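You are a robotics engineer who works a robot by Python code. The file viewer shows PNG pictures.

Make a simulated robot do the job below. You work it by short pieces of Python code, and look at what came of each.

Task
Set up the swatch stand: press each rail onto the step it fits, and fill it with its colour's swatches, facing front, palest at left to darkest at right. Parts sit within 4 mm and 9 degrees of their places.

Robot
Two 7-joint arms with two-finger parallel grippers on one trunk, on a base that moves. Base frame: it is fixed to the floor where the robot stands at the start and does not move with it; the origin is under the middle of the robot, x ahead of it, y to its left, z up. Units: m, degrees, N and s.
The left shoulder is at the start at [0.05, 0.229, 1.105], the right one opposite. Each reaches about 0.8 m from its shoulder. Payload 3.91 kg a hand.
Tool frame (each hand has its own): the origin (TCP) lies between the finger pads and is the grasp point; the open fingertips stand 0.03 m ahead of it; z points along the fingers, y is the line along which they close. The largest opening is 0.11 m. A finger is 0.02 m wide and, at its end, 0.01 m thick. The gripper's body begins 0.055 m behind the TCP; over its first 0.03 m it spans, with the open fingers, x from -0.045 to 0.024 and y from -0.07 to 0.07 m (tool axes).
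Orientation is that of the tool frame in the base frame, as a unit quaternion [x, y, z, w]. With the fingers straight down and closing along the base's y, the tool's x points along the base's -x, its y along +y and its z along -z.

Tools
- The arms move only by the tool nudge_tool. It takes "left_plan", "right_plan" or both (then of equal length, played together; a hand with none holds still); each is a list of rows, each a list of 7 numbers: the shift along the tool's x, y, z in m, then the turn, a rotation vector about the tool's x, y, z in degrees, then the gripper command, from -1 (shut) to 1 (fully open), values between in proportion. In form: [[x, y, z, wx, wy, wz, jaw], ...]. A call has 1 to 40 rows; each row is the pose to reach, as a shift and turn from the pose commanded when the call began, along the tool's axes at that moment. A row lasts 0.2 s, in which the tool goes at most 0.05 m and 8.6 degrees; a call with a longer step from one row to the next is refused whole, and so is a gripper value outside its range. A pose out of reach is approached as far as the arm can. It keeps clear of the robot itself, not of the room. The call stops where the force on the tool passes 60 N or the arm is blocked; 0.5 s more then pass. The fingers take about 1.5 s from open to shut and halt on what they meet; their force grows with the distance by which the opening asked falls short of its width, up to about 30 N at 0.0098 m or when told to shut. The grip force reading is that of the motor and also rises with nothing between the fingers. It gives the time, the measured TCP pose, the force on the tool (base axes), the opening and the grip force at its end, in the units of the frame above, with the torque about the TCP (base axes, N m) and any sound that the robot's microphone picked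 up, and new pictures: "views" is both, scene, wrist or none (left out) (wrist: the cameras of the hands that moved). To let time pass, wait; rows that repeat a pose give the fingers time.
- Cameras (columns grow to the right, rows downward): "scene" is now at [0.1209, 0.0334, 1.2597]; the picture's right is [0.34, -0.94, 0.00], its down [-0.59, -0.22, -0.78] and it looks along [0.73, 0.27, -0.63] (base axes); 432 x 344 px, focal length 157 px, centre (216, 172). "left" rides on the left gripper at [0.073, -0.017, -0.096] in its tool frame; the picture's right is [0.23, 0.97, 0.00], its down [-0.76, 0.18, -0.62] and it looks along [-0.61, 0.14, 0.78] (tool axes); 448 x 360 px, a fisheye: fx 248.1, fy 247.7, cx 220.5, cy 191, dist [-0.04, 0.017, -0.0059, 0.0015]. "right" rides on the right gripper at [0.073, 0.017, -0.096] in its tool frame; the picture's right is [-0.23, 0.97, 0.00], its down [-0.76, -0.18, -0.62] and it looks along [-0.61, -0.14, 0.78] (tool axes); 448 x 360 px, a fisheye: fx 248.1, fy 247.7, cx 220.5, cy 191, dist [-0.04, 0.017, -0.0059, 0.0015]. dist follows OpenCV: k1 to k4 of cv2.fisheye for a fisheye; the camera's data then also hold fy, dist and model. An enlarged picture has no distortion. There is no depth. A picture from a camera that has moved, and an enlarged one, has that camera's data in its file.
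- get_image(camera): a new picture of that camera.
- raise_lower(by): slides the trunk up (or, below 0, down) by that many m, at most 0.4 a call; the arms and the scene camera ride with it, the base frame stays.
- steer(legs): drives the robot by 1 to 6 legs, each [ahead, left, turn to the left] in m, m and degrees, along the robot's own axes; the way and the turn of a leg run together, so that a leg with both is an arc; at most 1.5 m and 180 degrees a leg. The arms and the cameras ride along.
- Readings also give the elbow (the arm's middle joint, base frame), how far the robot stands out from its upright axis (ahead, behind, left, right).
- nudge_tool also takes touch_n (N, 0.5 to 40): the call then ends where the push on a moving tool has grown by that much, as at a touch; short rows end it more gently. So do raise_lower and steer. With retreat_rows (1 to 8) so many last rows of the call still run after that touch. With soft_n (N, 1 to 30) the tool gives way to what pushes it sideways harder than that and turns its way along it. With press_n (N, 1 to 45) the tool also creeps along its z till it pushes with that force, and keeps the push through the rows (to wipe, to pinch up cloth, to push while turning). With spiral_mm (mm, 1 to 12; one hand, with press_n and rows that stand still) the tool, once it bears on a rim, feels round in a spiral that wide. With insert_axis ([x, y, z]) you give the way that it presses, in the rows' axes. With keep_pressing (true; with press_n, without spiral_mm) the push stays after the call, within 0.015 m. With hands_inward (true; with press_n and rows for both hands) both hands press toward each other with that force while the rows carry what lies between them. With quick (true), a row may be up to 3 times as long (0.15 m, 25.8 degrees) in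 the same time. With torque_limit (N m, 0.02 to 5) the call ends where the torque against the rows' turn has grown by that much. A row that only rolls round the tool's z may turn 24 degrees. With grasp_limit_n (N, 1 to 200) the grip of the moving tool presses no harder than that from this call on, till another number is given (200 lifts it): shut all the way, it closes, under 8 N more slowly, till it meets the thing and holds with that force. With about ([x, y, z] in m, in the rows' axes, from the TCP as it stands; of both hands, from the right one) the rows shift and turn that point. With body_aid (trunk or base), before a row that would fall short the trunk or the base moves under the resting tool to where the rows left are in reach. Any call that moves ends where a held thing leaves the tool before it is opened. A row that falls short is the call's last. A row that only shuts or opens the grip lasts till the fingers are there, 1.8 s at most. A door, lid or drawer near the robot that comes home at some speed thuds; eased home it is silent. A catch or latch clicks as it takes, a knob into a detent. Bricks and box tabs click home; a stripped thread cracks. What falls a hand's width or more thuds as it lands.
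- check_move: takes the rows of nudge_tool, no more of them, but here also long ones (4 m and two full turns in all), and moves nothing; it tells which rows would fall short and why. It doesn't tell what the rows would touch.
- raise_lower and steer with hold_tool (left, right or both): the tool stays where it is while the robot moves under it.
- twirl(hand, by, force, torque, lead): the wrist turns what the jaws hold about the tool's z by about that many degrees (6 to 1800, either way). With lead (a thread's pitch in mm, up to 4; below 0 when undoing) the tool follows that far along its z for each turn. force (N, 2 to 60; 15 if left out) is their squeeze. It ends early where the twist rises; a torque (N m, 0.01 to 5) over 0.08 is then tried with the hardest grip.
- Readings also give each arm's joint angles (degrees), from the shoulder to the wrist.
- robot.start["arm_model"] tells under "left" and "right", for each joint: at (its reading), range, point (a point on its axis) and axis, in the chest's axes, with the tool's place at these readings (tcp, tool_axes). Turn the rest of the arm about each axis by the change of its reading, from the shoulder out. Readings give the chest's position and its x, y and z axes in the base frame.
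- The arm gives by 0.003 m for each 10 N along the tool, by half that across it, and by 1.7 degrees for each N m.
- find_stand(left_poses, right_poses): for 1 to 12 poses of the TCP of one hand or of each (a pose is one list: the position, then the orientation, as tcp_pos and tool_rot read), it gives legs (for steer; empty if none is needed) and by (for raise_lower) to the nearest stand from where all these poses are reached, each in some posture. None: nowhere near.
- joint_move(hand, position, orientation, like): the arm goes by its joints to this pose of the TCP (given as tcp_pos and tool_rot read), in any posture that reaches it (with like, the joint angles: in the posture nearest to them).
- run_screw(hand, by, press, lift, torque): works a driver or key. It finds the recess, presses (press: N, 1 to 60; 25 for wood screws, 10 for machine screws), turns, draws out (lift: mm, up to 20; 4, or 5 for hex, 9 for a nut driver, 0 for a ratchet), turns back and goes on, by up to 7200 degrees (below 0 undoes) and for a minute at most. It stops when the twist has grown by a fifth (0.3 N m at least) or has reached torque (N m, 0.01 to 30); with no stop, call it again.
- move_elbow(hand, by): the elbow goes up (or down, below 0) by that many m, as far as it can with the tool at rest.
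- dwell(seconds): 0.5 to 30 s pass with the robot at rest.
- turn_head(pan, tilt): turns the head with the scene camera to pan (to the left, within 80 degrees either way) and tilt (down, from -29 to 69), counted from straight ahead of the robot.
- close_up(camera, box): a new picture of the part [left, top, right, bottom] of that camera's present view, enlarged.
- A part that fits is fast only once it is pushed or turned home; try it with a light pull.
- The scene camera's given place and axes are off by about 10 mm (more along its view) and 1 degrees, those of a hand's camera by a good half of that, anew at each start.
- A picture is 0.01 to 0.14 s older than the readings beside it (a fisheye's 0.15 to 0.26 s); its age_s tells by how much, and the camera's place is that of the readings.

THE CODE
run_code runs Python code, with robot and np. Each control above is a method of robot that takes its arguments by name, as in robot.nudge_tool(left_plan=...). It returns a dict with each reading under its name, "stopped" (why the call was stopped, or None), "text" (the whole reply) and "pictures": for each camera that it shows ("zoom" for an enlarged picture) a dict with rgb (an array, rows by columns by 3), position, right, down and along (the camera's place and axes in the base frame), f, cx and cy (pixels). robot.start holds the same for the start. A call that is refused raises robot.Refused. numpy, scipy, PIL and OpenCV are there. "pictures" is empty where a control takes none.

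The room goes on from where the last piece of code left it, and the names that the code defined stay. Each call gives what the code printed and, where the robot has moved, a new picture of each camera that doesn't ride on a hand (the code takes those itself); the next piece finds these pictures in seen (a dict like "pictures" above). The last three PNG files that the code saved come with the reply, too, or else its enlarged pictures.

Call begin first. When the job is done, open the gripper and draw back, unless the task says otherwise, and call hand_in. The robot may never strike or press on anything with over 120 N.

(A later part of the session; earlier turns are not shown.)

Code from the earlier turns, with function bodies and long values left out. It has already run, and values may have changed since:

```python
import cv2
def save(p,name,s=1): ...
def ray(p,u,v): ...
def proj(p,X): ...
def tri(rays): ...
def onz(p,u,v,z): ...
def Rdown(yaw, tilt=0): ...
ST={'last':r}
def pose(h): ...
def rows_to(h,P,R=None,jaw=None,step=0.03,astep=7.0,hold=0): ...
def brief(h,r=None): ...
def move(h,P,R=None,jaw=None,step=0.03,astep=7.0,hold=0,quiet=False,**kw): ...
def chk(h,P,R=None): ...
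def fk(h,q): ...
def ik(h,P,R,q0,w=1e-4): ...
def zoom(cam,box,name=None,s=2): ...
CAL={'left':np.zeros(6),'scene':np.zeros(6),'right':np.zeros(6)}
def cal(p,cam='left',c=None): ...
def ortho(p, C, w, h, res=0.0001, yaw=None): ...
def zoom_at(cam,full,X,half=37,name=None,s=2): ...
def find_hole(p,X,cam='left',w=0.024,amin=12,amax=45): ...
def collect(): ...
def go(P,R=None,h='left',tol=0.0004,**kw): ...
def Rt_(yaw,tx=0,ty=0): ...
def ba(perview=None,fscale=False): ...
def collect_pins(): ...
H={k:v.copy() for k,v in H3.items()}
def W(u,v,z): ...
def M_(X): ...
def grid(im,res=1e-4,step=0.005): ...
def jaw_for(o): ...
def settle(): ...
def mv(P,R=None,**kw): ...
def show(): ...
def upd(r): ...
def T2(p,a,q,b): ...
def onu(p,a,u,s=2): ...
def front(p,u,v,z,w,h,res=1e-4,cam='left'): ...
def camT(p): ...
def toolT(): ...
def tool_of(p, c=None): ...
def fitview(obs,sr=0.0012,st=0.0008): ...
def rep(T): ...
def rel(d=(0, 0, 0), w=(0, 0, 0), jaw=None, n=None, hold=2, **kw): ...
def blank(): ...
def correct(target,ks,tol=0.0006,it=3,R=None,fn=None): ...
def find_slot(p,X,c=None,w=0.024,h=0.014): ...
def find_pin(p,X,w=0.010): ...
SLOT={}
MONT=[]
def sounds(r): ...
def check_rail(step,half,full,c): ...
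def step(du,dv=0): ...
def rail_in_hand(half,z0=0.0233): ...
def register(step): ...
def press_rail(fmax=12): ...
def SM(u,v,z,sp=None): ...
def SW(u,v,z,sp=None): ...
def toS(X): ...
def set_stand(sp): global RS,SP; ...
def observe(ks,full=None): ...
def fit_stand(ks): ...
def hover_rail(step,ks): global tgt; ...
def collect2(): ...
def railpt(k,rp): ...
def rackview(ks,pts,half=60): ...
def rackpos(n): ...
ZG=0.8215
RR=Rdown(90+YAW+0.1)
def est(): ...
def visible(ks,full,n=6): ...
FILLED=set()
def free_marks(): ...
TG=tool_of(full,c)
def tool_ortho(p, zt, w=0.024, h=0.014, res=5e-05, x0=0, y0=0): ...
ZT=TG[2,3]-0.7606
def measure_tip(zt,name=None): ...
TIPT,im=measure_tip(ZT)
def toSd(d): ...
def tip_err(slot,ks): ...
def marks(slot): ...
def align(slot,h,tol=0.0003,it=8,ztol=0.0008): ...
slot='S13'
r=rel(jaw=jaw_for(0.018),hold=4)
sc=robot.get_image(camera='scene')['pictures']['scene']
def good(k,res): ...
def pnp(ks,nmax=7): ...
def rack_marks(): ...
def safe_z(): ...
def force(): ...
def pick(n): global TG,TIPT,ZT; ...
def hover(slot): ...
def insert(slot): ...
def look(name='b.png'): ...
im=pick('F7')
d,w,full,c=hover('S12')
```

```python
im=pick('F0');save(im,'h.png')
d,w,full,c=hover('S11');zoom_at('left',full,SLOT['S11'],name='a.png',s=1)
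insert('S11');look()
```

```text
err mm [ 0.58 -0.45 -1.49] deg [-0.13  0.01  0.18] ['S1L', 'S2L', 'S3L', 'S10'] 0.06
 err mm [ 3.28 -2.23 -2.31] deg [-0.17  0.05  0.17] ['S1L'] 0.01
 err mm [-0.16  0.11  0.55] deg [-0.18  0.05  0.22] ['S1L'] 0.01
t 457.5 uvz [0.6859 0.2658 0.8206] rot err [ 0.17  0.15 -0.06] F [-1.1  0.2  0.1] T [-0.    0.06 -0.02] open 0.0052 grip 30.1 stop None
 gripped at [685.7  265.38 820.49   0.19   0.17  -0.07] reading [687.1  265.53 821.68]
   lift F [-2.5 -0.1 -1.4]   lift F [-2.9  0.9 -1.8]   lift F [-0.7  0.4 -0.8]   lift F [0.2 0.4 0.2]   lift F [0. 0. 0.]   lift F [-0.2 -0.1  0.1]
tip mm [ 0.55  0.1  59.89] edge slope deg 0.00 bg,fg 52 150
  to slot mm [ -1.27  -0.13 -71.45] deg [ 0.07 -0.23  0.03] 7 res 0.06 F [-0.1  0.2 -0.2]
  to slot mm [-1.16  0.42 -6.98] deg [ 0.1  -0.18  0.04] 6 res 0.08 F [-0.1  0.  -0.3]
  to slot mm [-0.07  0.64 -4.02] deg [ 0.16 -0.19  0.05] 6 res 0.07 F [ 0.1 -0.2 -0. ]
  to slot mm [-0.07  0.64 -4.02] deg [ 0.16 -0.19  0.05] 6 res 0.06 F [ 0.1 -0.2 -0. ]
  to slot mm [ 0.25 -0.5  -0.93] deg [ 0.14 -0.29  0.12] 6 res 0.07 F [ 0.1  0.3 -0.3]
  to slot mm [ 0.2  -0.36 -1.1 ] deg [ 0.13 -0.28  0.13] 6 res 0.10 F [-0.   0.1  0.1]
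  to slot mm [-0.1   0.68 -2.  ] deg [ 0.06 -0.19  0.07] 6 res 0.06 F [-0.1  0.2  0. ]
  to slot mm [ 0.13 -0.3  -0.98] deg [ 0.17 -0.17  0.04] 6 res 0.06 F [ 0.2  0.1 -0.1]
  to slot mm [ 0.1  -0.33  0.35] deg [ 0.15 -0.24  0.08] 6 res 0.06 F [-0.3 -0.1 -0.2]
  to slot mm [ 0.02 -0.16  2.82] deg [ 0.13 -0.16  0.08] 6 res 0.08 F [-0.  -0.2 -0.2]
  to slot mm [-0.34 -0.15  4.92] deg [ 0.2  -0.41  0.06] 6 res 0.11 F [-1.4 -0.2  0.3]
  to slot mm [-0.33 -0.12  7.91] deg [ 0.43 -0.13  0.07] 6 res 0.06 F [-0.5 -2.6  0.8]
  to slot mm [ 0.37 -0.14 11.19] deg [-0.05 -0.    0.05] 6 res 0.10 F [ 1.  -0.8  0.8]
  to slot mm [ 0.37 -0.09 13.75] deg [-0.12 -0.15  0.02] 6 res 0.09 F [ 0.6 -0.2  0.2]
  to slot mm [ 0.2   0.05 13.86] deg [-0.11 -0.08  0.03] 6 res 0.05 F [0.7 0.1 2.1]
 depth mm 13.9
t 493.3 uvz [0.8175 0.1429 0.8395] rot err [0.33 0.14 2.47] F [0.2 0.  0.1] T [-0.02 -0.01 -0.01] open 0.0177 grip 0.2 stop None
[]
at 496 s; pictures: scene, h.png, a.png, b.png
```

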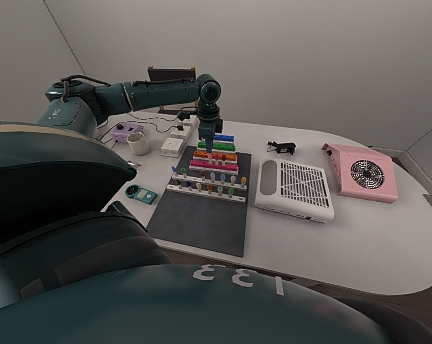

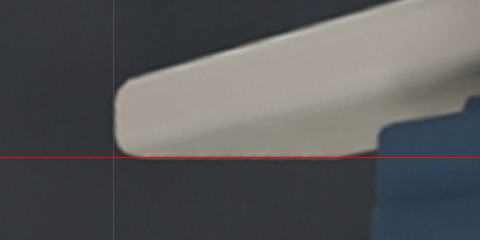

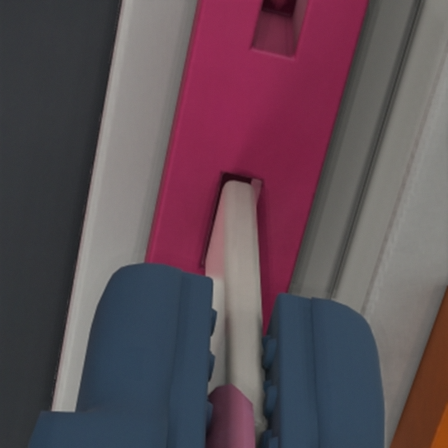

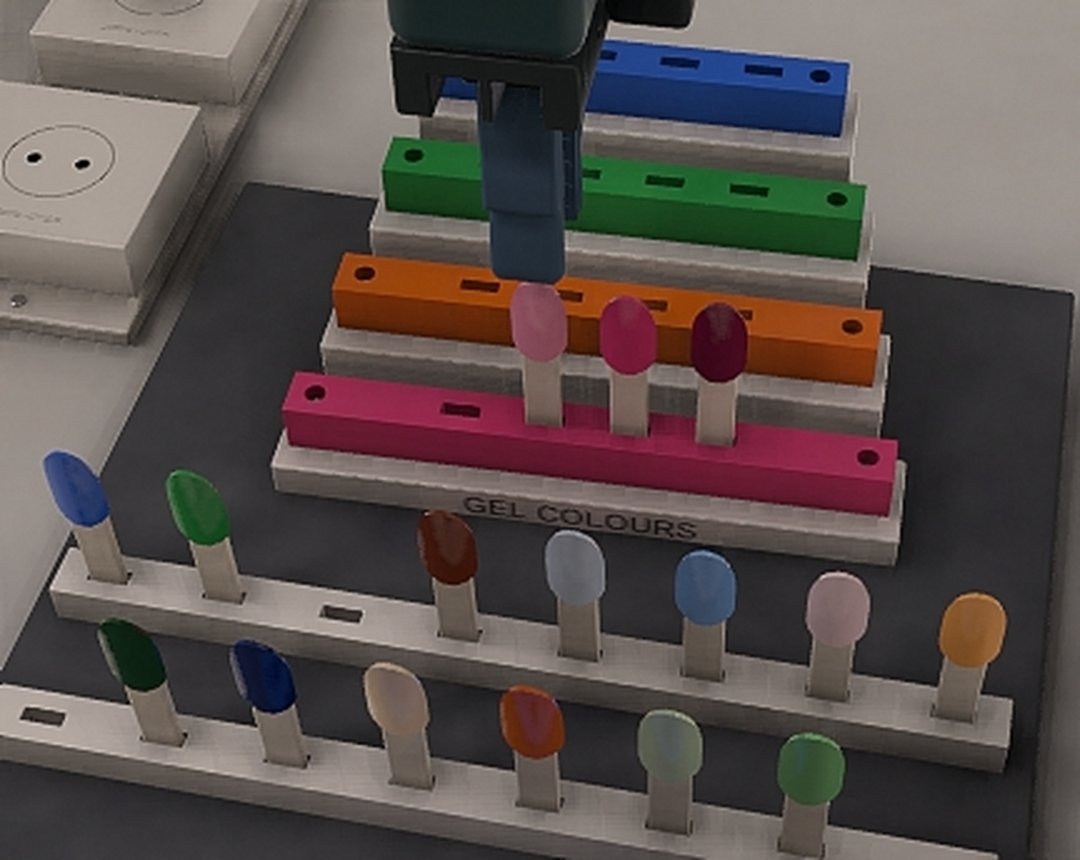

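```python
def do(n,slot):
    im=pick(n);save(im,'h.png')
    d,w,full,c=hover(slot);zoom_at('left',full,SLOT[slot],name='a.png',s=1)
    insert(slot);look()
do('B6','S10')
```

```text
err mm [ 1.34  1.06 -3.75] deg [0.2  0.18 0.3 ] ['S1R', 'S2R', 'S3R', 'S21', 'S23', 'S32'] 0.1
 err mm [ 0.08  1.24 -0.73] deg [-0.24 -0.4  -0.25] ['S1R', 'S2R', 'S3R', 'S21', 'S23', 'S32'] 0.09
 err mm [-0.94 -0.49 -1.44] deg [-0.24 -0.39 -0.15] ['S1R', 'S2R', 'S3R'] 0.07
 err mm [0.14 0.46 0.57] deg [ 0.12  0.22 -0.17] ['S1R', 'S2R', 'S3R'] 0.03
t 507.9 uvz [0.7411 0.0371 0.8206] rot err [-0.1  -0.24  0.44] F [-0.2 -0.1  0.1] T [-0.03 -0.02 -0.02] open 0.0053 grip 29.6 stop None
 gripped at [740.47  37.73 820.94  -0.13  -0.21   0.27] reading [740.67  37.42 820.76]
   lift F [ 0.1 -0.1  0.2]   lift F [ 0.  -0.4  0.1]   lift F [-0.   0.1  0. ]   lift F [-0.1  0.1  0.2]   lift F [ 0.1 -0.   0.2]   lift F [0.2 0.2 0.1]
tip mm [ 0.7   0.2  60.34] edge slope deg -0.00 bg,fg 50 144
  to slot mm [ -0.02  -0.93 -75.66] deg [ 0.13  0.   -0.2 ] 6 res 0.08 F [-0.2  0.3 -0. ]
  to slot mm [ 0.64  0.66 -6.06] deg [-0.01  0.03 -0.22] 4 res 0.06 F [-0.3 -0.  -0.2]
  to slot mm [-0.18 -0.5  -4.18] deg [ 0.1   0.05 -0.2 ] 4 res 0.05 F [-0.1 -0.   0.1]
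  to slot mm [-0.18 -0.5  -4.18] deg [ 0.1   0.05 -0.2 ] 4 res 0.05 F [-0.1 -0.   0.1]
  to slot mm [-0.33  0.49 -0.97] deg [ 0.14  0.09 -0.14] 4 res 0.09 F [ 0.   0.3 -0. ]
  to slot mm [-0.39  0.44 -1.13] deg [ 0.14  0.09 -0.15] 4 res 0.10 F [ 0.3 -0.5 -0. ]
  to slot mm [-0.16 -0.56 -1.04] deg [ 0.04  0.06 -0.25] 4 res 0.06 F [-0.1  0.1 -0.3]
  to slot mm [-0.22 -0.51 -1.09] deg [ 0.04  0.07 -0.25] 4 res 0.07 F [ 0.2 -0.3  0. ]
  to slot mm [ 0.54  0.71 -2.18] deg [ 0.13  0.06 -0.22] 4 res 0.06 F [ 0.1  0.1 -0. ]
  to slot mm [ 0.84 -0.34 -1.18] deg [ 0.09  0.01 -0.22] 4 res 0.09 F [0.2 0.2 0. ]
  to slot mm [-0.39  0.53 -1.13] deg [ 0.13  0.04 -0.2 ] 4 res 0.05 F [-0.   0.1  0. ]
  to slot mm [-0.35  0.46 -1.14] deg [ 0.13  0.03 -0.21] 4 res 0.04 F [-0.1  0.  -0.1]
  to slot mm [-0.35  0.49  1.42] deg [ 0.09  0.09 -0.21] 4 res 0.06 F [-0.3 -0.1  0.2]
  to slot mm [-0.16 -0.32  2.2 ] deg [ 0.05  0.01 -0.26] 4 res 0.03 F [ 0.1 -0.5  0.2]
  to slot mm [-0.15 -0.27  5.28] deg [ 0.04  0.08 -0.28] 4 res 0.05 F [ 0.1 -0.2  0. ]
  to slot mm [-0.14 -0.24  8.33] deg [ 0.02  0.11 -0.28] 4 res 0.08 F [-0.  -0.2  0. ]
  to slot mm [-0.04 -0.24 10.59] deg [ 0.04  0.01 -0.23] 4 res 0.04 F [0.1 0.3 0. ]
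  to slot mm [-0.11 -0.2  12.97] deg [ 0.05  0.03 -0.19] 4 res 0.07 F [ 0.1  0.  -0.3]
  to slot mm [-0.26 -0.15 13.56] deg [ 0.05  0.06 -0.22] 4 res 0.06 F [-0.6  0.6  3.7]
 depth mm 13.6
t 547.2 uvz [0.8167 0.17   0.8392] rot err [0.   0.   2.63] F [ 0.  -0.3  0.1] T [ 0.02 -0.    0.01] open 0.0181 grip 0.0 stop None
[]
at 550 s; pictures: scene, h.png, a.png, b.png
```

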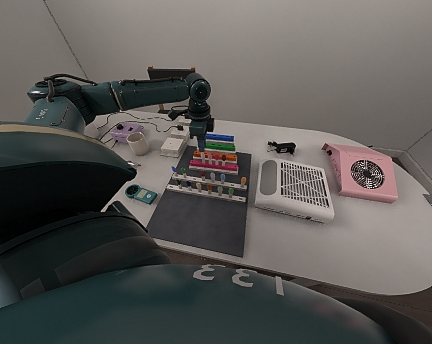

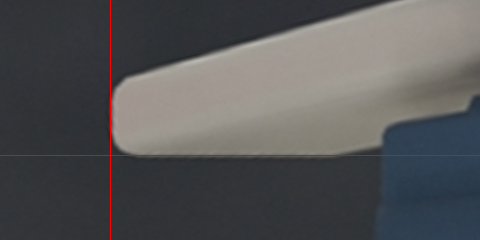

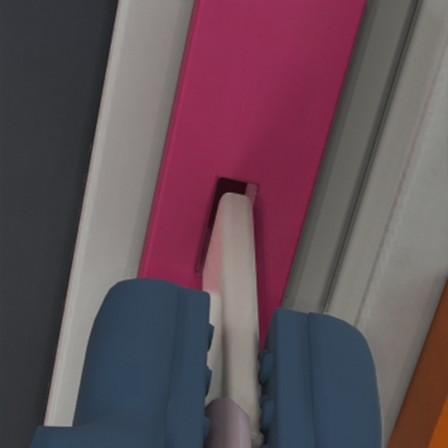

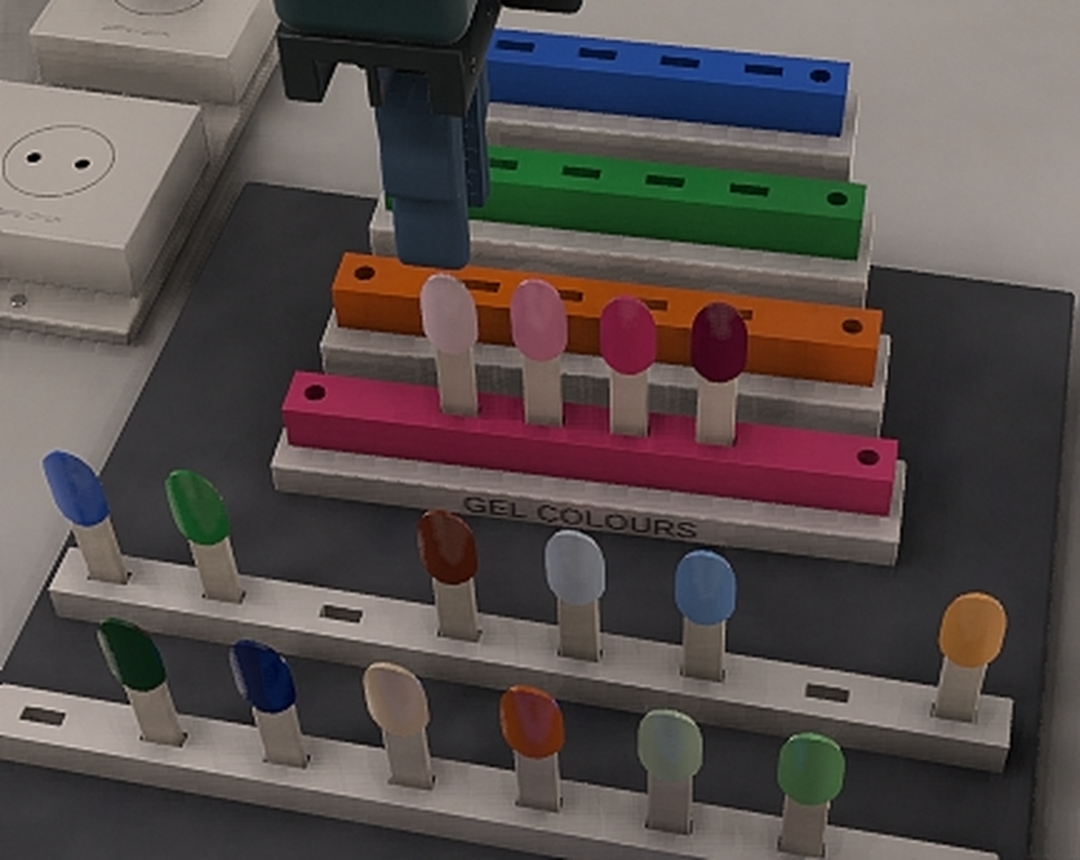

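```python
def hover(slot):
    sl=M_(SLOT[slot]);s=int(slot[1])
    zs=max([0.853]+[SLOT[k][2]+0.063 for k in FILLED]+[sl[2]])+ZT+0.012
    p=M_(pose('left')[0])
    if p[2]<zs-0.002: mv(W(p[0],p[1],zs),RS)
    mv(W(sl[0],sl[1],zs),RS)
    d,w,full,c=tip_err(slot,marks(slot));rel((d[0],d[1],0),w if np.abs(w).max()>0.5 else (0,0,0),hold=2)
    r=rel((0,0,d[2]+0.008),n=max(2,int(abs(d[2])/0.012)),hold=4,touch_n=3);assert not r['stopped'],r['stopped']
    d,w,full,c=align(slot,0.004,tol=0.0008,it=1)
    d,w,full,c=align(slot,0.0012,tol=0.00048)
    return d,w,full,c
do('B3','S23')
```

```text
err mm [ 1.    0.96 -2.2 ] deg [0.07 0.01 0.35] ['S1L', 'S2L', 'S3L', 'S21', 'S23', 'S30', 'S32'] 0.08
 err mm [ 0.12 -0.26 -0.3 ] deg [ 0.09 -0.04 -0.12] ['S1L', 'S2L', 'S3L', 'S21', 'S23', 'S30', 'S32'] 0.04
 err mm [ 0.47 -2.11 -0.54] deg [ 0.09 -0.12 -0.1 ] ['S1L', 'S2L', 'S30'] 0.03
 err mm [-0.18  0.52  0.17] deg [ 0.02  0.11 -0.2 ] ['S1L', 'S2L', 'S30'] 0.06
t 561.2 uvz [0.7403 0.1512 0.8222] rot err [0.   0.   0.19] F [-0.1 -0.2 -0.1] T [-0.01  0.04 -0.02] open 0.0049 grip 30.3 stop None
 gripped at [740.57 151.68 821.32  -0.02  -0.1    0.29] reading [740.35 152.16 821.82]
   lift F [-0.2  0.4 -0.4]   lift F [-0.   0.3 -0.4]   lift F [0.4 0.4 0.2]   lift F [-0.5 -0.1 -0.6]   lift F [ 0.1 -0.1 -0.1]   lift F [-0.3 -0.3  0.1]
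tip mm [ 0.5   0.16 60.72] edge slope deg 0.30 bg,fg 52 148
  to slot mm [  0.82  -1.35 -50.74] deg [ 0.04 -0.07 -0.01] 7 res 0.05 F [ 0.  -0.1  0.1]
  to slot mm [ 0.96  0.38 -6.48] deg [ 0.11 -0.07  0.03] 7 res 0.05 F [-0.2 -0.  -0.4]
  to slot mm [-0.82 -0.14 -4.15] deg [ 0.01 -0.05 -0.04] 7 res 0.07 F [-0.1  0.2  0.3]
  to slot mm [-0.82 -0.14 -4.15] deg [ 0.01 -0.05 -0.04] 7 res 0.07 F [-0.1  0.2  0.3]
  to slot mm [ 0.28  0.19 -1.58] deg [-0.05 -0.11 -0.06] 7 res 0.09 F [ 0.1 -0.1 -0.2]
  to slot mm [ 0.14  1.32 -0.27] deg [-0.    0.04 -0.03] 7 res 0.07 F [0.  0.1 0.3]
  to slot mm [-0.47 -0.39  1.68] deg [ 0.08 -0.06 -0.01] 7 res 0.06 F [ 0.  -0.7  0.1]
  to slot mm [ 0.33 -0.31  2.95] deg [ 0.08 -0.03 -0.02] 7 res 0.09 F [ 0.5 -0.1 -0.1]
  to slot mm [ 0.3  -0.35  5.59] deg [ 0.01 -0.01 -0.03] 7 res 0.06 F [-0.   0.3  0. ]
  to slot mm [ 0.3  -0.34  8.63] deg [ 0.01 -0.07 -0.03] 7 res 0.06 F [ 0.  -0.3  0.1]
  to slot mm [ 0.29 -0.33 11.53] deg [ 0.06 -0.03 -0.02] 7 res 0.05 F [ 0.3 -0.3 -0. ]
  to slot mm [ 0.23 -0.34 13.42] deg [ 0.03 -0.   -0.03] 7 res 0.05 F [ 0.2 -0.1  0.1]
  to slot mm [ 0.18 -0.31 13.52] deg [ 0.02  0.04 -0.04] 7 res 0.07 F [-0.4  0.5  4. ]
 depth mm 13.5
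t 592.7 uvz [0.8554 0.0892 0.8614] rot err [-0.09 -0.08  2.47] F [ 0.  -0.2  0.5] T [ 0.02 -0.02 -0.01] open 0.0182 grip 0.1 stop None
[]
at 595 s; pictures: scene, h.png, a.png, b.png
```

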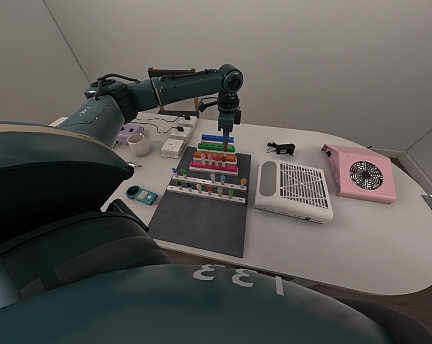

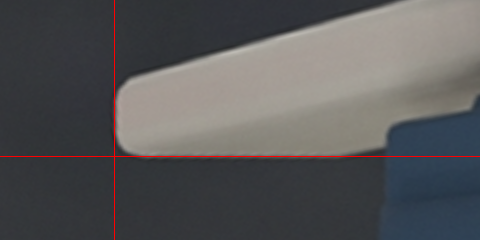

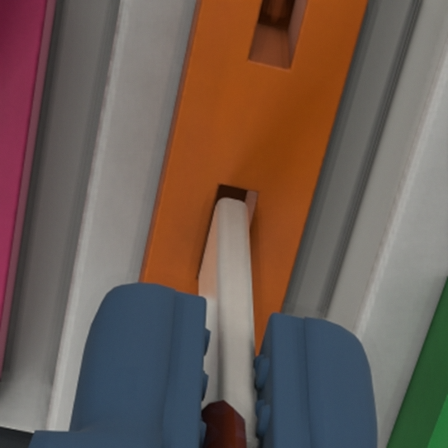

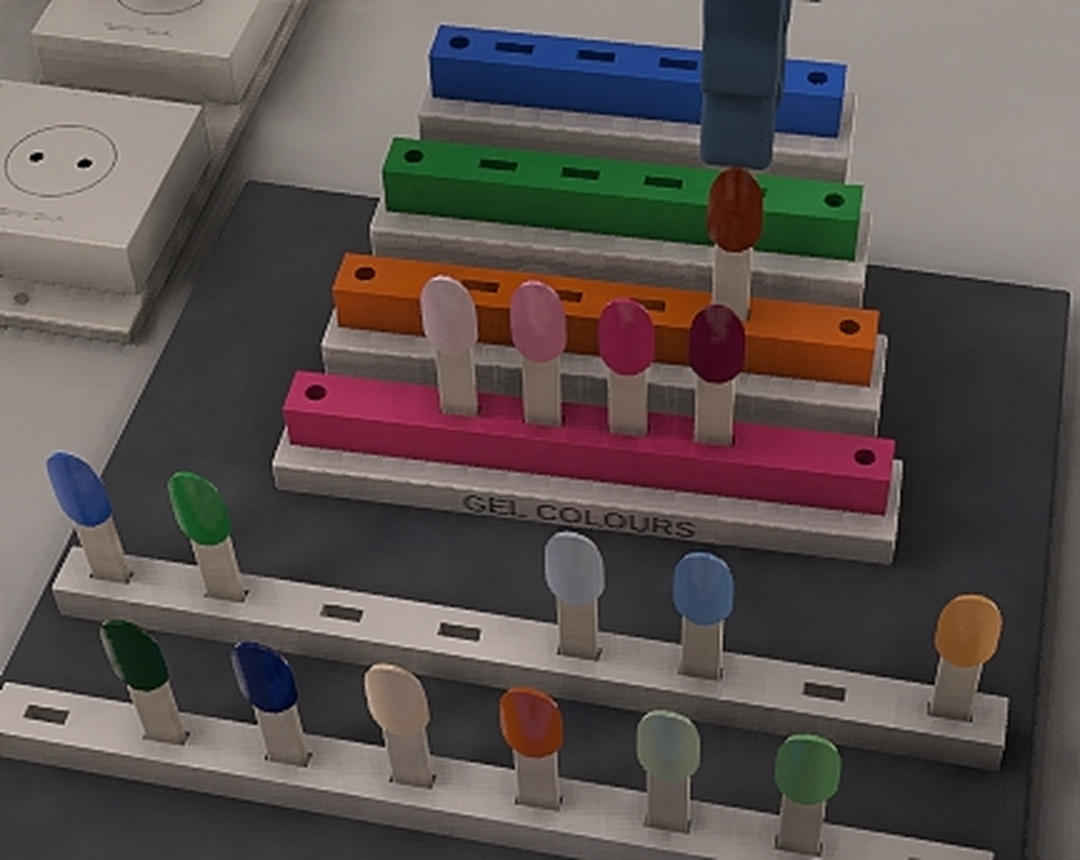

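```python
print(ST['last']['chest position'],ST['last']['left_joint angles'])
do('F4','S22')
```

```text
[0.247, 0.0507, 1.1377] [77.6, 55.6, -77.1, 87.6, 82.9, -92.3, -29.3]
 err mm [-1.86  0.3  -1.08] deg [-0.14 -0.02  0.34] ['S1L', 'S1R', 'S2L', 'S4R', 'S32', 'S43'] 0.11
 err mm [ 0.17  0.51 -0.05] deg [ 0.23  0.08 -0.25] ['S1L', 'S1R', 'S2L', 'S4R', 'S32', 'S43'] 0.1
 err mm [-1.51 -0.59  1.19] deg [ 0.28  0.05 -0.32] [] 0.0
 err mm [ 0.95 -0.68 -0.26] deg [-0.21 -0.04  0.17] [] 0.0
 err mm [-0.26  0.87  0.05] deg [-0.31 -0.02  0.27] [] 0.0
 err mm [ 0.83 -0.35 -0.39] deg [ 0.34  0.08 -0.2 ] [] 0.0
t 610.3 uvz [0.6849 0.1145 0.8229] rot err [-0.17 -0.15  0.35] F [0.5 0.  0.9] T [ 0.01 -0.05  0.02] open 0.0051 grip 30.2 stop None
 gripped at [684.26 114.73 821.21  -0.23  -0.23   0.34] reading [684.26 114.73 821.21]
   lift F [ 0.7  0.3 -0.8]   lift F [ 1.9  0.6 -1.4]   lift F [ 0.8  0.1 -0.4]   lift F [ 0.   0.5 -0.1]   lift F [ 0.5  0.2 -0.1]   lift F [ 0.1  0.2 -0.1]
tip mm [ 0.5   0.21 60.61] edge slope deg 0.33 bg,fg 54 154
  to slot mm [ -0.83  -0.34 -77.72] deg [ 0.23  0.26 -0.23] 7 res 0.10 F [ 0.  -0.2 -0. ]
  to slot mm [ 0.51  1.76 -6.7 ] deg [ 0.04  0.1  -0.2 ] 6 res 0.07 F [ 0.1 -0.  -0.1]
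  to slot mm [-0.6  -1.11 -3.87] deg [ 0.04  0.15 -0.19] 6 res 0.06 F [0.3 0.2 0. ]
  to slot mm [-0.6  -1.11 -3.87] deg [ 0.04  0.15 -0.19] 6 res 0.06 F [0.3 0.2 0. ]
  to slot mm [ 0.27  0.2  -0.82] deg [ 0.03  0.09 -0.15] 6 res 0.10 F [-0.  -0.   0.1]
  to slot mm [0.22 0.15 0.49] deg [ 0.04  0.12 -0.13] 6 res 0.05 F [-0.1 -0.1 -0.1]
  to slot mm [0.22 0.22 1.5 ] deg [ 0.06  0.13 -0.16] 6 res 0.04 F [-0.3 -0.1  0. ]
  to slot mm [0.19 0.29 3.89] deg [ 0.07  0.14 -0.17] 6 res 0.06 F [-0.2 -0.2  0.2]
  to slot mm [0.15 0.27 7.46] deg [ 0.05  0.17 -0.15] 6 res 0.06 F [ 0.2 -0.  -0.3]
  to slot mm [ 0.15  0.23 10.06] deg [-0.03  0.16 -0.23] 6 res 0.08 F [ 0.2 -0.1 -0.1]
  to slot mm [ 0.17  0.29 12.07] deg [ 0.04  0.13 -0.17] 6 res 0.06 F [-0.2  0.1 -0.2]
  to slot mm [ 0.12  0.23 13.08] deg [ 0.    0.1  -0.21] 6 res 0.08 F [-0.1  0.1  2. ]
 depth mm 13.1
t 642.4 uvz [0.853  0.1162 0.8626] rot err [-0.01 -0.16  2.63] F [ 0.1 -0.1 -0.1] T [ 0.02 -0.    0.02] open 0.0183 grip 0.1 stop None
[]
at 645 s; pictures: scene, h.png, a.png, b.png
```

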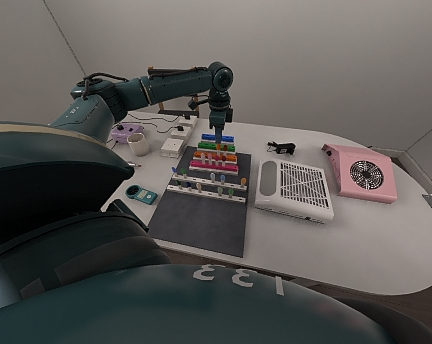

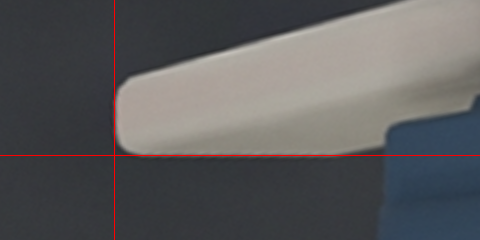

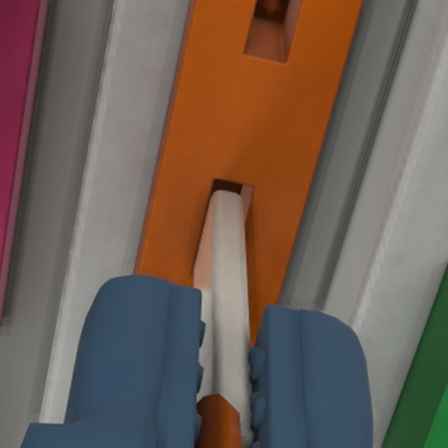

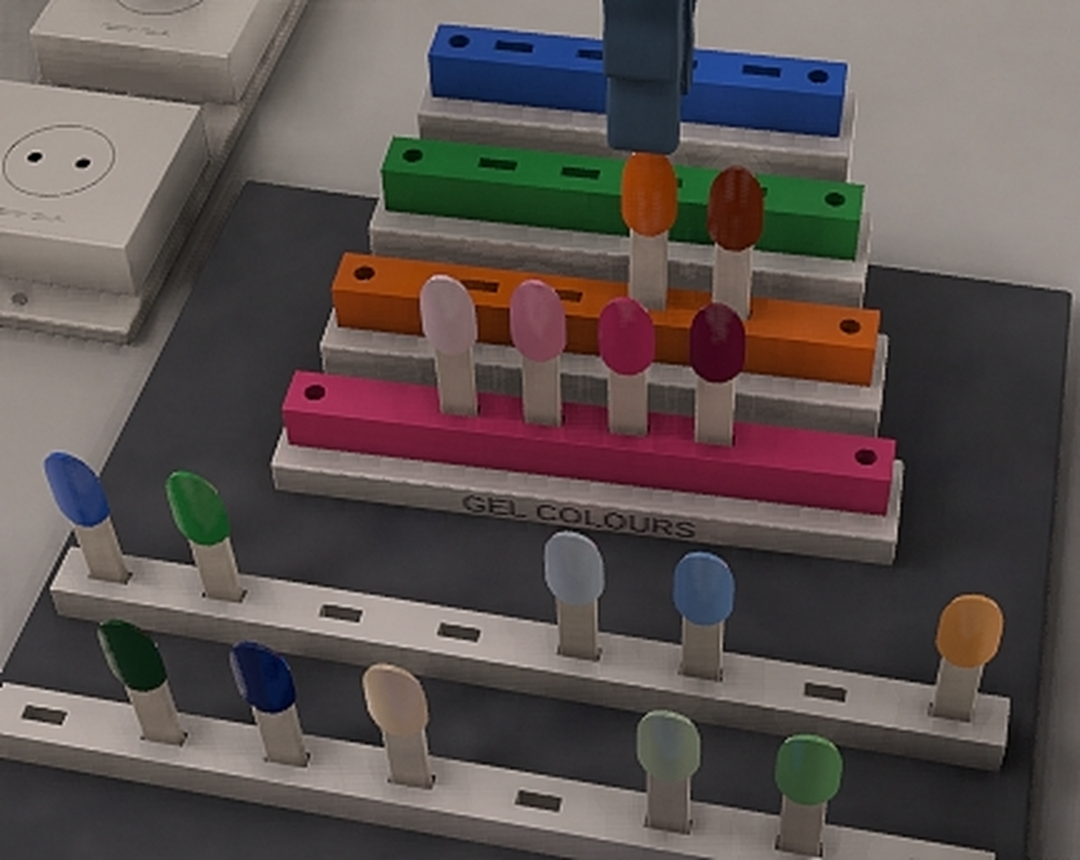

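```python
_pnp0=pnp
def pnp(ks,nmax=7):
    full,c,used,e=_pnp0(ks,nmax)
    if not used:
        dd=(pose('left')[0]-tool_of(full)[:3,3])/2;c=c.copy();c[3:]+=camT(full)[:3,:3].T@dd
    return full,c,used,e
do('B7','S21')
```

```text
err mm [ 1.58  0.87 -1.16] deg [-0.18  0.19  0.17] ['S1R', 'S2R', 'S3R', 'S21'] 0.06
 err mm [-0.04  0.32  0.3 ] deg [ 0.35  0.3  -0.32] ['S1R', 'S2R', 'S3R', 'S21'] 0.07
 err mm [ 1.12 -0.8   0.6 ] deg [ 0.34  0.34 -0.29] ['S1R', 'S2R'] 0.03
 err mm [-0.22  0.21 -0.42] deg [-0.06 -0.17  0.18] ['S1R', 'S2R'] 0.02
t 657.1 uvz [0.7413 0.0011 0.8213] rot err [ 0.11  0.4  -0.06] F [-0.4 -0.1  0.1] T [-0.02  0.01 -0.02] open 0.0053 grip 30.2 stop None
 gripped at [740.93   0.04 821.91   0.06   0.17  -0.07] reading [740.91   1.29 822.4 ]
   lift F [-0.3 -0.  -0.1]   lift F [ 0.1 -0.4 -0.1]   lift F [ 0.2 -0.1 -0. ]   lift F [-0.3  0.4  0. ]   lift F [-0.1  0.  -0.3]   lift F [-0.1  0.1 -0.1]
tip mm [ 0.15  0.15 61.31] edge slope deg 0.00 bg,fg 55 152
  to slot mm [ -0.29   1.   -73.84] deg [-0.14  0.24  0.17] 7 res 0.12 F [-0.3  0.1 -0.2]
  to slot mm [-1.3   0.12 -8.56] deg [-0.25  0.14  0.22] 7 res 0.05 F [ 0.1 -0.2  0. ]
  to slot mm [ 0.32 -0.38 -3.84] deg [-0.19  0.1   0.25] 6 res 0.06 F [-0.1 -0.1  0.1]
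  to slot mm [ 0.32 -0.38 -3.84] deg [-0.19  0.1   0.25] 6 res 0.06 F [-0.1 -0.1  0.1]
  to slot mm [-0.92  0.53 -1.77] deg [-0.21  0.13  0.19] 6 res 0.07 F [ 0.  -0.1 -0.3]
  to slot mm [ 0.31 -0.49 -0.78] deg [-0.22  0.15  0.23] 6 res 0.07 F [-0.  -0.2 -0. ]
  to slot mm [ 0.33 -0.36 -0.83] deg [-0.21  0.15  0.24] 6 res 0.06 F [ 0.2  0.2 -0. ]
  to slot mm [ 0.33 -0.36  0.3 ] deg [-0.26  0.11  0.24] 6 res 0.05 F [-0.1  0.1 -0.1]
  to slot mm [0.23 0.25 2.61] deg [-0.2   0.15  0.24] 6 res 0.05 F [-0.2 -0.   0. ]
  to slot mm [ 0.24 -0.01  5.12] deg [-0.25  0.07  0.2 ] 6 res 0.07 F [ 0.   0.3 -0. ]
  to slot mm [0.24 0.03 7.56] deg [-0.18  0.19  0.21] 6 res 0.05 F [-0.  -0.1  0.1]
  to slot mm [ 0.33  0.38 11.21] deg [-0.19  0.21  0.22] 6 res 0.05 F [0.7 0.7 0. ]
  to slot mm [ 0.33  0.37 13.23] deg [-0.17  0.15  0.25] 6 res 0.09 F [-0.1  0.6  1.1]
  to slot mm [ 0.32  0.37 13.25] deg [-0.16  0.16  0.24] 6 res 0.08 F [ 0.2 -0.2  2.5]
 depth mm 13.2
t 691.4 uvz [0.853  0.1436 0.8615] rot err [ 0.23 -0.26  2.22] F [0.  0.1 0.4] T [ 0.02  0.01 -0.04] open 0.018 grip 0.3 stop None
[]
at 694 s; pictures: scene, h.png, a.png, b.png
```

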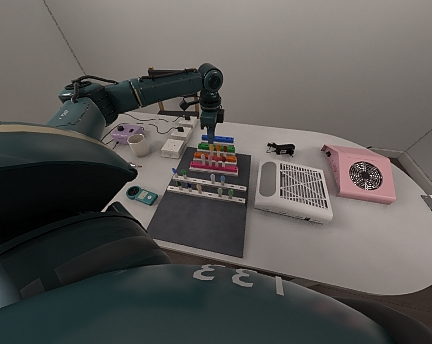

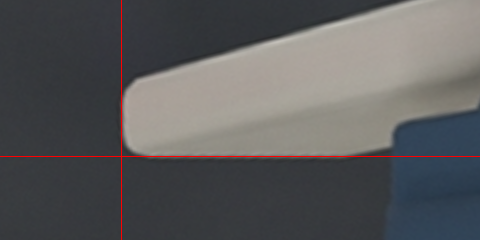

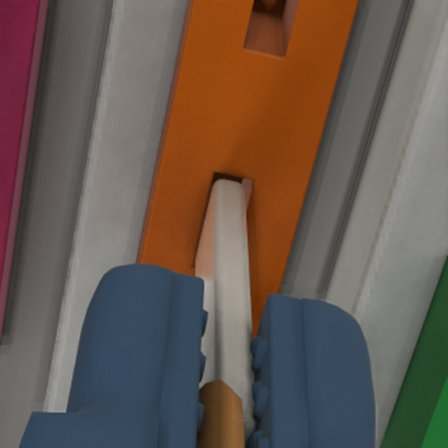

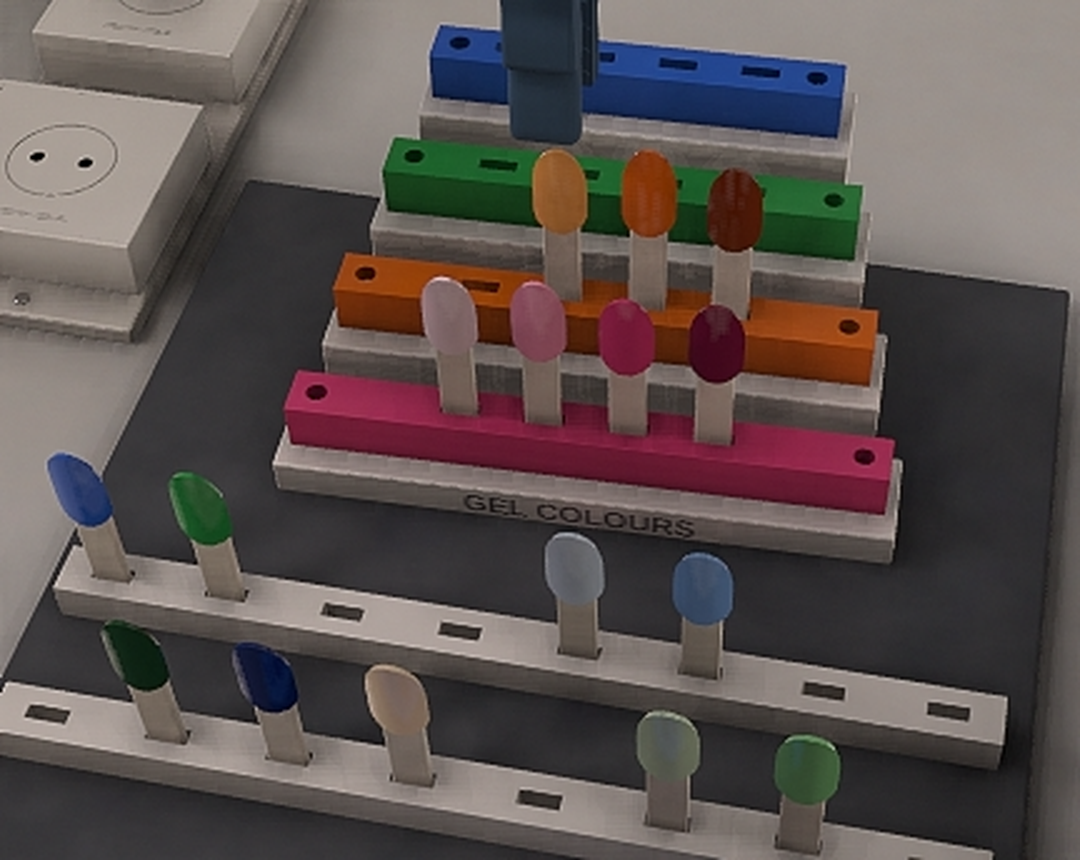

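```python
do('F3','S20')
```

```text
err mm [ 1.07 -0.58 -0.12] deg [ 0.17 -0.09 -0.21] ['S1L', 'S2L', 'S30'] 0.04
 err mm [-0.2  -0.58  0.08] deg [ 0.24 -0.13 -0.21] ['S1L'] 0.01
t 703.3 uvz [0.686  0.1516 0.8221] rot err [-0.23  0.26  0.19] F [-0.4 -0.1  0.1] T [-0.01  0.    0.  ] open 0.005 grip 30.4 stop None
 gripped at [685.56 152.8  821.45  -0.24   0.19   0.31] reading [685.73 152.21 821.71]
   lift F [-2.3 -0.5 -1. ]   lift F [-0.1  0.8 -0.1]   lift F [-0.1  0.3 -0.1]   lift F [ 0.1 -0.   0. ]   lift F [-0.  -0.2  0.2]   lift F [ 0.1  0.  -0.1]
tip mm [-0.6   0.15 60.85] edge slope deg 0.00 bg,fg 59 164
  to slot mm [ -0.34  -0.58 -74.56] deg [ 0.15 -0.19 -0.21] 7 res 0.08 F [ 0.  -0.2 -0.2]
  to slot mm [ 0.7   0.53 -7.07] deg [ 0.06 -0.19 -0.26] 4 res 0.05 F [ 0.2 -0.2 -0.2]
  to slot mm [-0.87  0.2  -3.93] deg [ 0.14 -0.2  -0.2 ] 5 res 0.10 F [ 0.2 -0.2  0.2]
  to slot mm [-0.87  0.19 -3.93] deg [ 0.14 -0.2  -0.2 ] 5 res 0.09 F [ 0.2 -0.2  0.2]
  to slot mm [ 0.11  0.53 -0.86] deg [ 0.06 -0.19 -0.24] 4 res 0.07 F [-0.   0.  -0.4]
  to slot mm [ 0.27 -0.57 -2.13] deg [ 0.22 -0.18 -0.23] 5 res 0.08 F [ 0.   0.1 -0.1]
  to slot mm [ 0.07  0.45 -0.92] deg [ 0.1  -0.17 -0.22] 4 res 0.08 F [-0.1  0.1  0. ]
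  to slot mm [-0.33 -0.14  0.47] deg [ 0.09 -0.14 -0.28] 5 res 0.08 F [ 0.1 -0.   0. ]
  to slot mm [-0.26 -0.23  1.93] deg [ 0.2  -0.11 -0.24] 5 res 0.10 F [-0.3  0.2  0.4]
  to slot mm [-0.42 -0.23  3.03] deg [ 0.11 -0.11 -0.26] 5 res 0.10 F [-0.3 -0.1  0. ]
  to slot mm [-0.36 -0.21  5.89] deg [ 0.1  -0.13 -0.27] 5 res 0.10 F [-0.4 -0.1  0.1]
  to slot mm [-0.31 -0.22  8.86] deg [ 0.12 -0.21 -0.24] 5 res 0.09 F [-1.3 -0.3  0.3]
  to slot mm [-0.19 -0.23 11.58] deg [ 0.09 -0.21 -0.26] 5 res 0.08 F [-0.5 -0.2  0.1]
  to slot mm [-0.14 -0.22 13.77] deg [ 0.08 -0.13 -0.27] 5 res 0.08 F [-0.2  0.1  0.3]
  to slot mm [-0.17 -0.18 13.87] deg [ 0.1  -0.08 -0.3 ] 5 res 0.10 F [-0.6  0.3  4.1]
 depth mm 13.9
t 739.2 uvz [0.852  0.1743 0.8614] rot err [0.01 0.16 2.63] F [-0.1 -0.1  0.1] T [-0.03 -0.03  0.01] open 0.0184 grip 0.0 stop None
[]
at 742 s; pictures: scene, h.png, a.png, b.png
```

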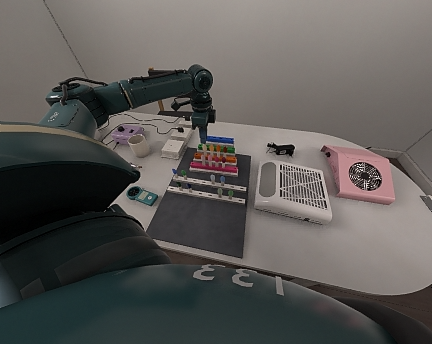

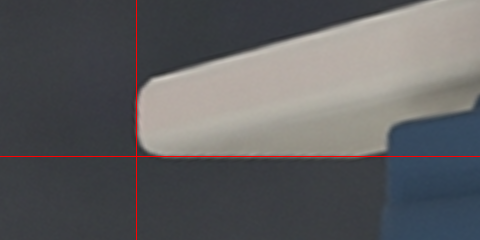

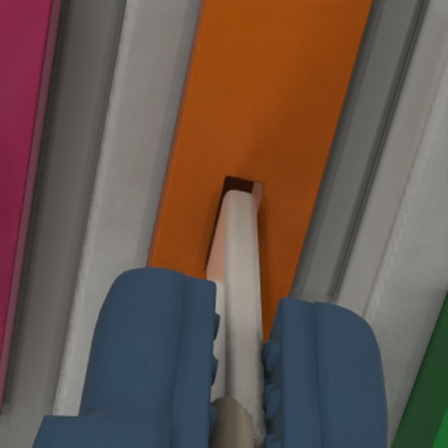

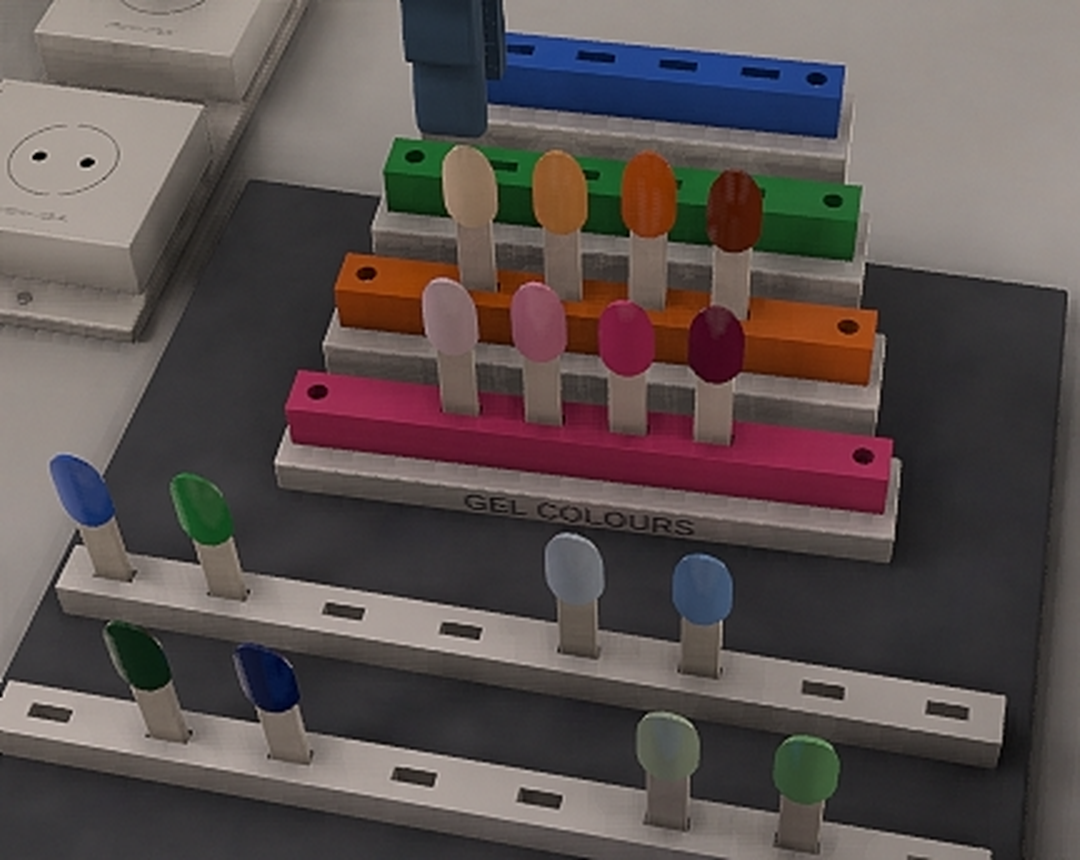

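```python
print(ST['last']['chest position'],ST['last']['left_joint angles'])
do('F1','S33')
print(ST['last']['chest position'],ST['last']['left_joint angles'])
```

```text
[0.2474, 0.0514, 1.1425] [71.7, 67.9, -71.9, 91.7, 83.4, -91.3, -37.5]
 err mm [-0.4   1.65 -2.88] deg [ 0.2  -0.32  0.33] ['S1L', 'S2L', 'S3L', 'S4L', 'S30'] 0.08
 err mm [-0.16  0.52 -0.42] deg [ 0.13  0.28 -0.12] ['S1L', 'S2L', 'S3L', 'S4L', 'S30'] 0.07
 err mm [ 1.21 -0.03 -0.58] deg [ 0.15  0.13 -0.1 ] ['S1L', 'S2L'] 0.02
 err mm [ 0.2  -0.52  0.18] deg [ 0.11  0.1  -0.15] ['S1L', 'S2L'] 0.03
t 753.8 uvz [0.6849 0.2287 0.8201] rot err [0.   0.   0.19] F [-0.8  0.1  0.1] T [-0.02  0.07  0.  ] open 0.005 grip 29.6 stop None
 gripped at [685.08 228.61 821.26  -0.11   0.01   0.25] reading [684.7 228.5 822.1]
   lift F [-2.6 -0.1 -1.3]   lift F [-0.3 -0.1 -0.4]   lift F [ 0.  -0.2  0. ]   lift F [-0.4 -0.5  0.2]   lift F [-0.2  0.2 -0. ]   lift F [-0.  -0.2 -0.2]
tip mm [-0.5   0.18 60.66] edge slope deg 0.23 bg,fg 50 144
  to slot mm [ -0.94   0.94 -53.56] deg [ 0.18  0.16 -0.18] 7 res 0.11 F [-0.2  0.1 -0.1]
  to slot mm [-1.26  0.29 -6.96] deg [ 0.18  0.16 -0.12] 6 res 0.07 F [-0.   0.3 -0.3]
  to slot mm [-0.17 -0.66 -4.03] deg [ 0.23  0.2  -0.16] 7 res 0.08 F [ 0.2  0.1 -0. ]
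  to slot mm [-0.17 -0.66 -4.03] deg [ 0.23  0.2  -0.16] 7 res 0.08 F [ 0.2  0.1 -0. ]
  to slot mm [ 0.72  0.58 -0.99] deg [ 0.18  0.18 -0.12] 6 res 0.08 F [ 0.2 -0.1  0.1]
  to slot mm [-0.32  0.31 -2.1 ] deg [ 0.24  0.26 -0.12] 6 res 0.10 F [ 0.3  0.4 -0.4]
  to slot mm [-0.26  0.36 -2.02] deg [ 0.23  0.25 -0.12] 6 res 0.09 F [ 0.1 -0.1 -0. ]
  to slot mm [ 0.7   0.46 -0.96] deg [ 0.19  0.19 -0.17] 7 res 0.09 F [ 0.2 -0.   0.1]
  to slot mm [-0.11 -0.76 -0.91] deg [ 0.18  0.19 -0.14] 6 res 0.08 F [0.4 0.3 0. ]
  to slot mm [-0.1  -0.73 -0.93] deg [ 0.18  0.19 -0.14] 6 res 0.08 F [-0.3 -0.  -0.2]
  to slot mm [-0.33  0.35 -0.93] deg [ 0.23  0.18 -0.14] 6 res 0.08 F [ 0.   0.1 -0.2]
  to slot mm [-0.32  0.28  0.57] deg [ 0.21  0.17 -0.16] 7 res 0.08 F [0.3 0.4 0.2]
  to slot mm [0.19 0.59 3.01] deg [ 0.23  0.13 -0.17] 7 res 0.13 F [0.1 0.5 0.2]
  to slot mm [0.2  0.75 5.36] deg [ 0.24  0.15 -0.12] 7 res 0.11 F [0.1 0.1 0. ]
  to slot mm [-0.12  0.47  8.03] deg [ 0.18  0.17 -0.11] 6 res 0.08 F [-0.3  0.  -0.2]
  to slot mm [-0.23  0.28 11.67] deg [ 0.22  0.19 -0.14] 7 res 0.14 F [-0.2 -0.4  0.2]
  to slot mm [-0.17  0.33 13.57] deg [ 0.21  0.18 -0.13] 6 res 0.10 F [-0.1 -0.  -0.1]
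  to slot mm [-0.25  0.32 14.71] deg [ 0.12  0.16 -0.17] 6 res 0.10 F [-0.2  0.2  1.8]
 depth mm 14.7
t 792.3 uvz [0.8929 0.0902 0.8828] rot err [-0.09 -0.08  2.63] F [ 0.1 -0.   0.4] T [-0.02  0.   -0.04] open 0.018 grip 0.1 stop None
[]
[0.2474, 0.0507, 1.1399] [74.8, 50.5, -66.5, 77.1, 77.8, -98.8, -36.6]
at 795 s; pictures: scene, h.png, a.png, b.png
```

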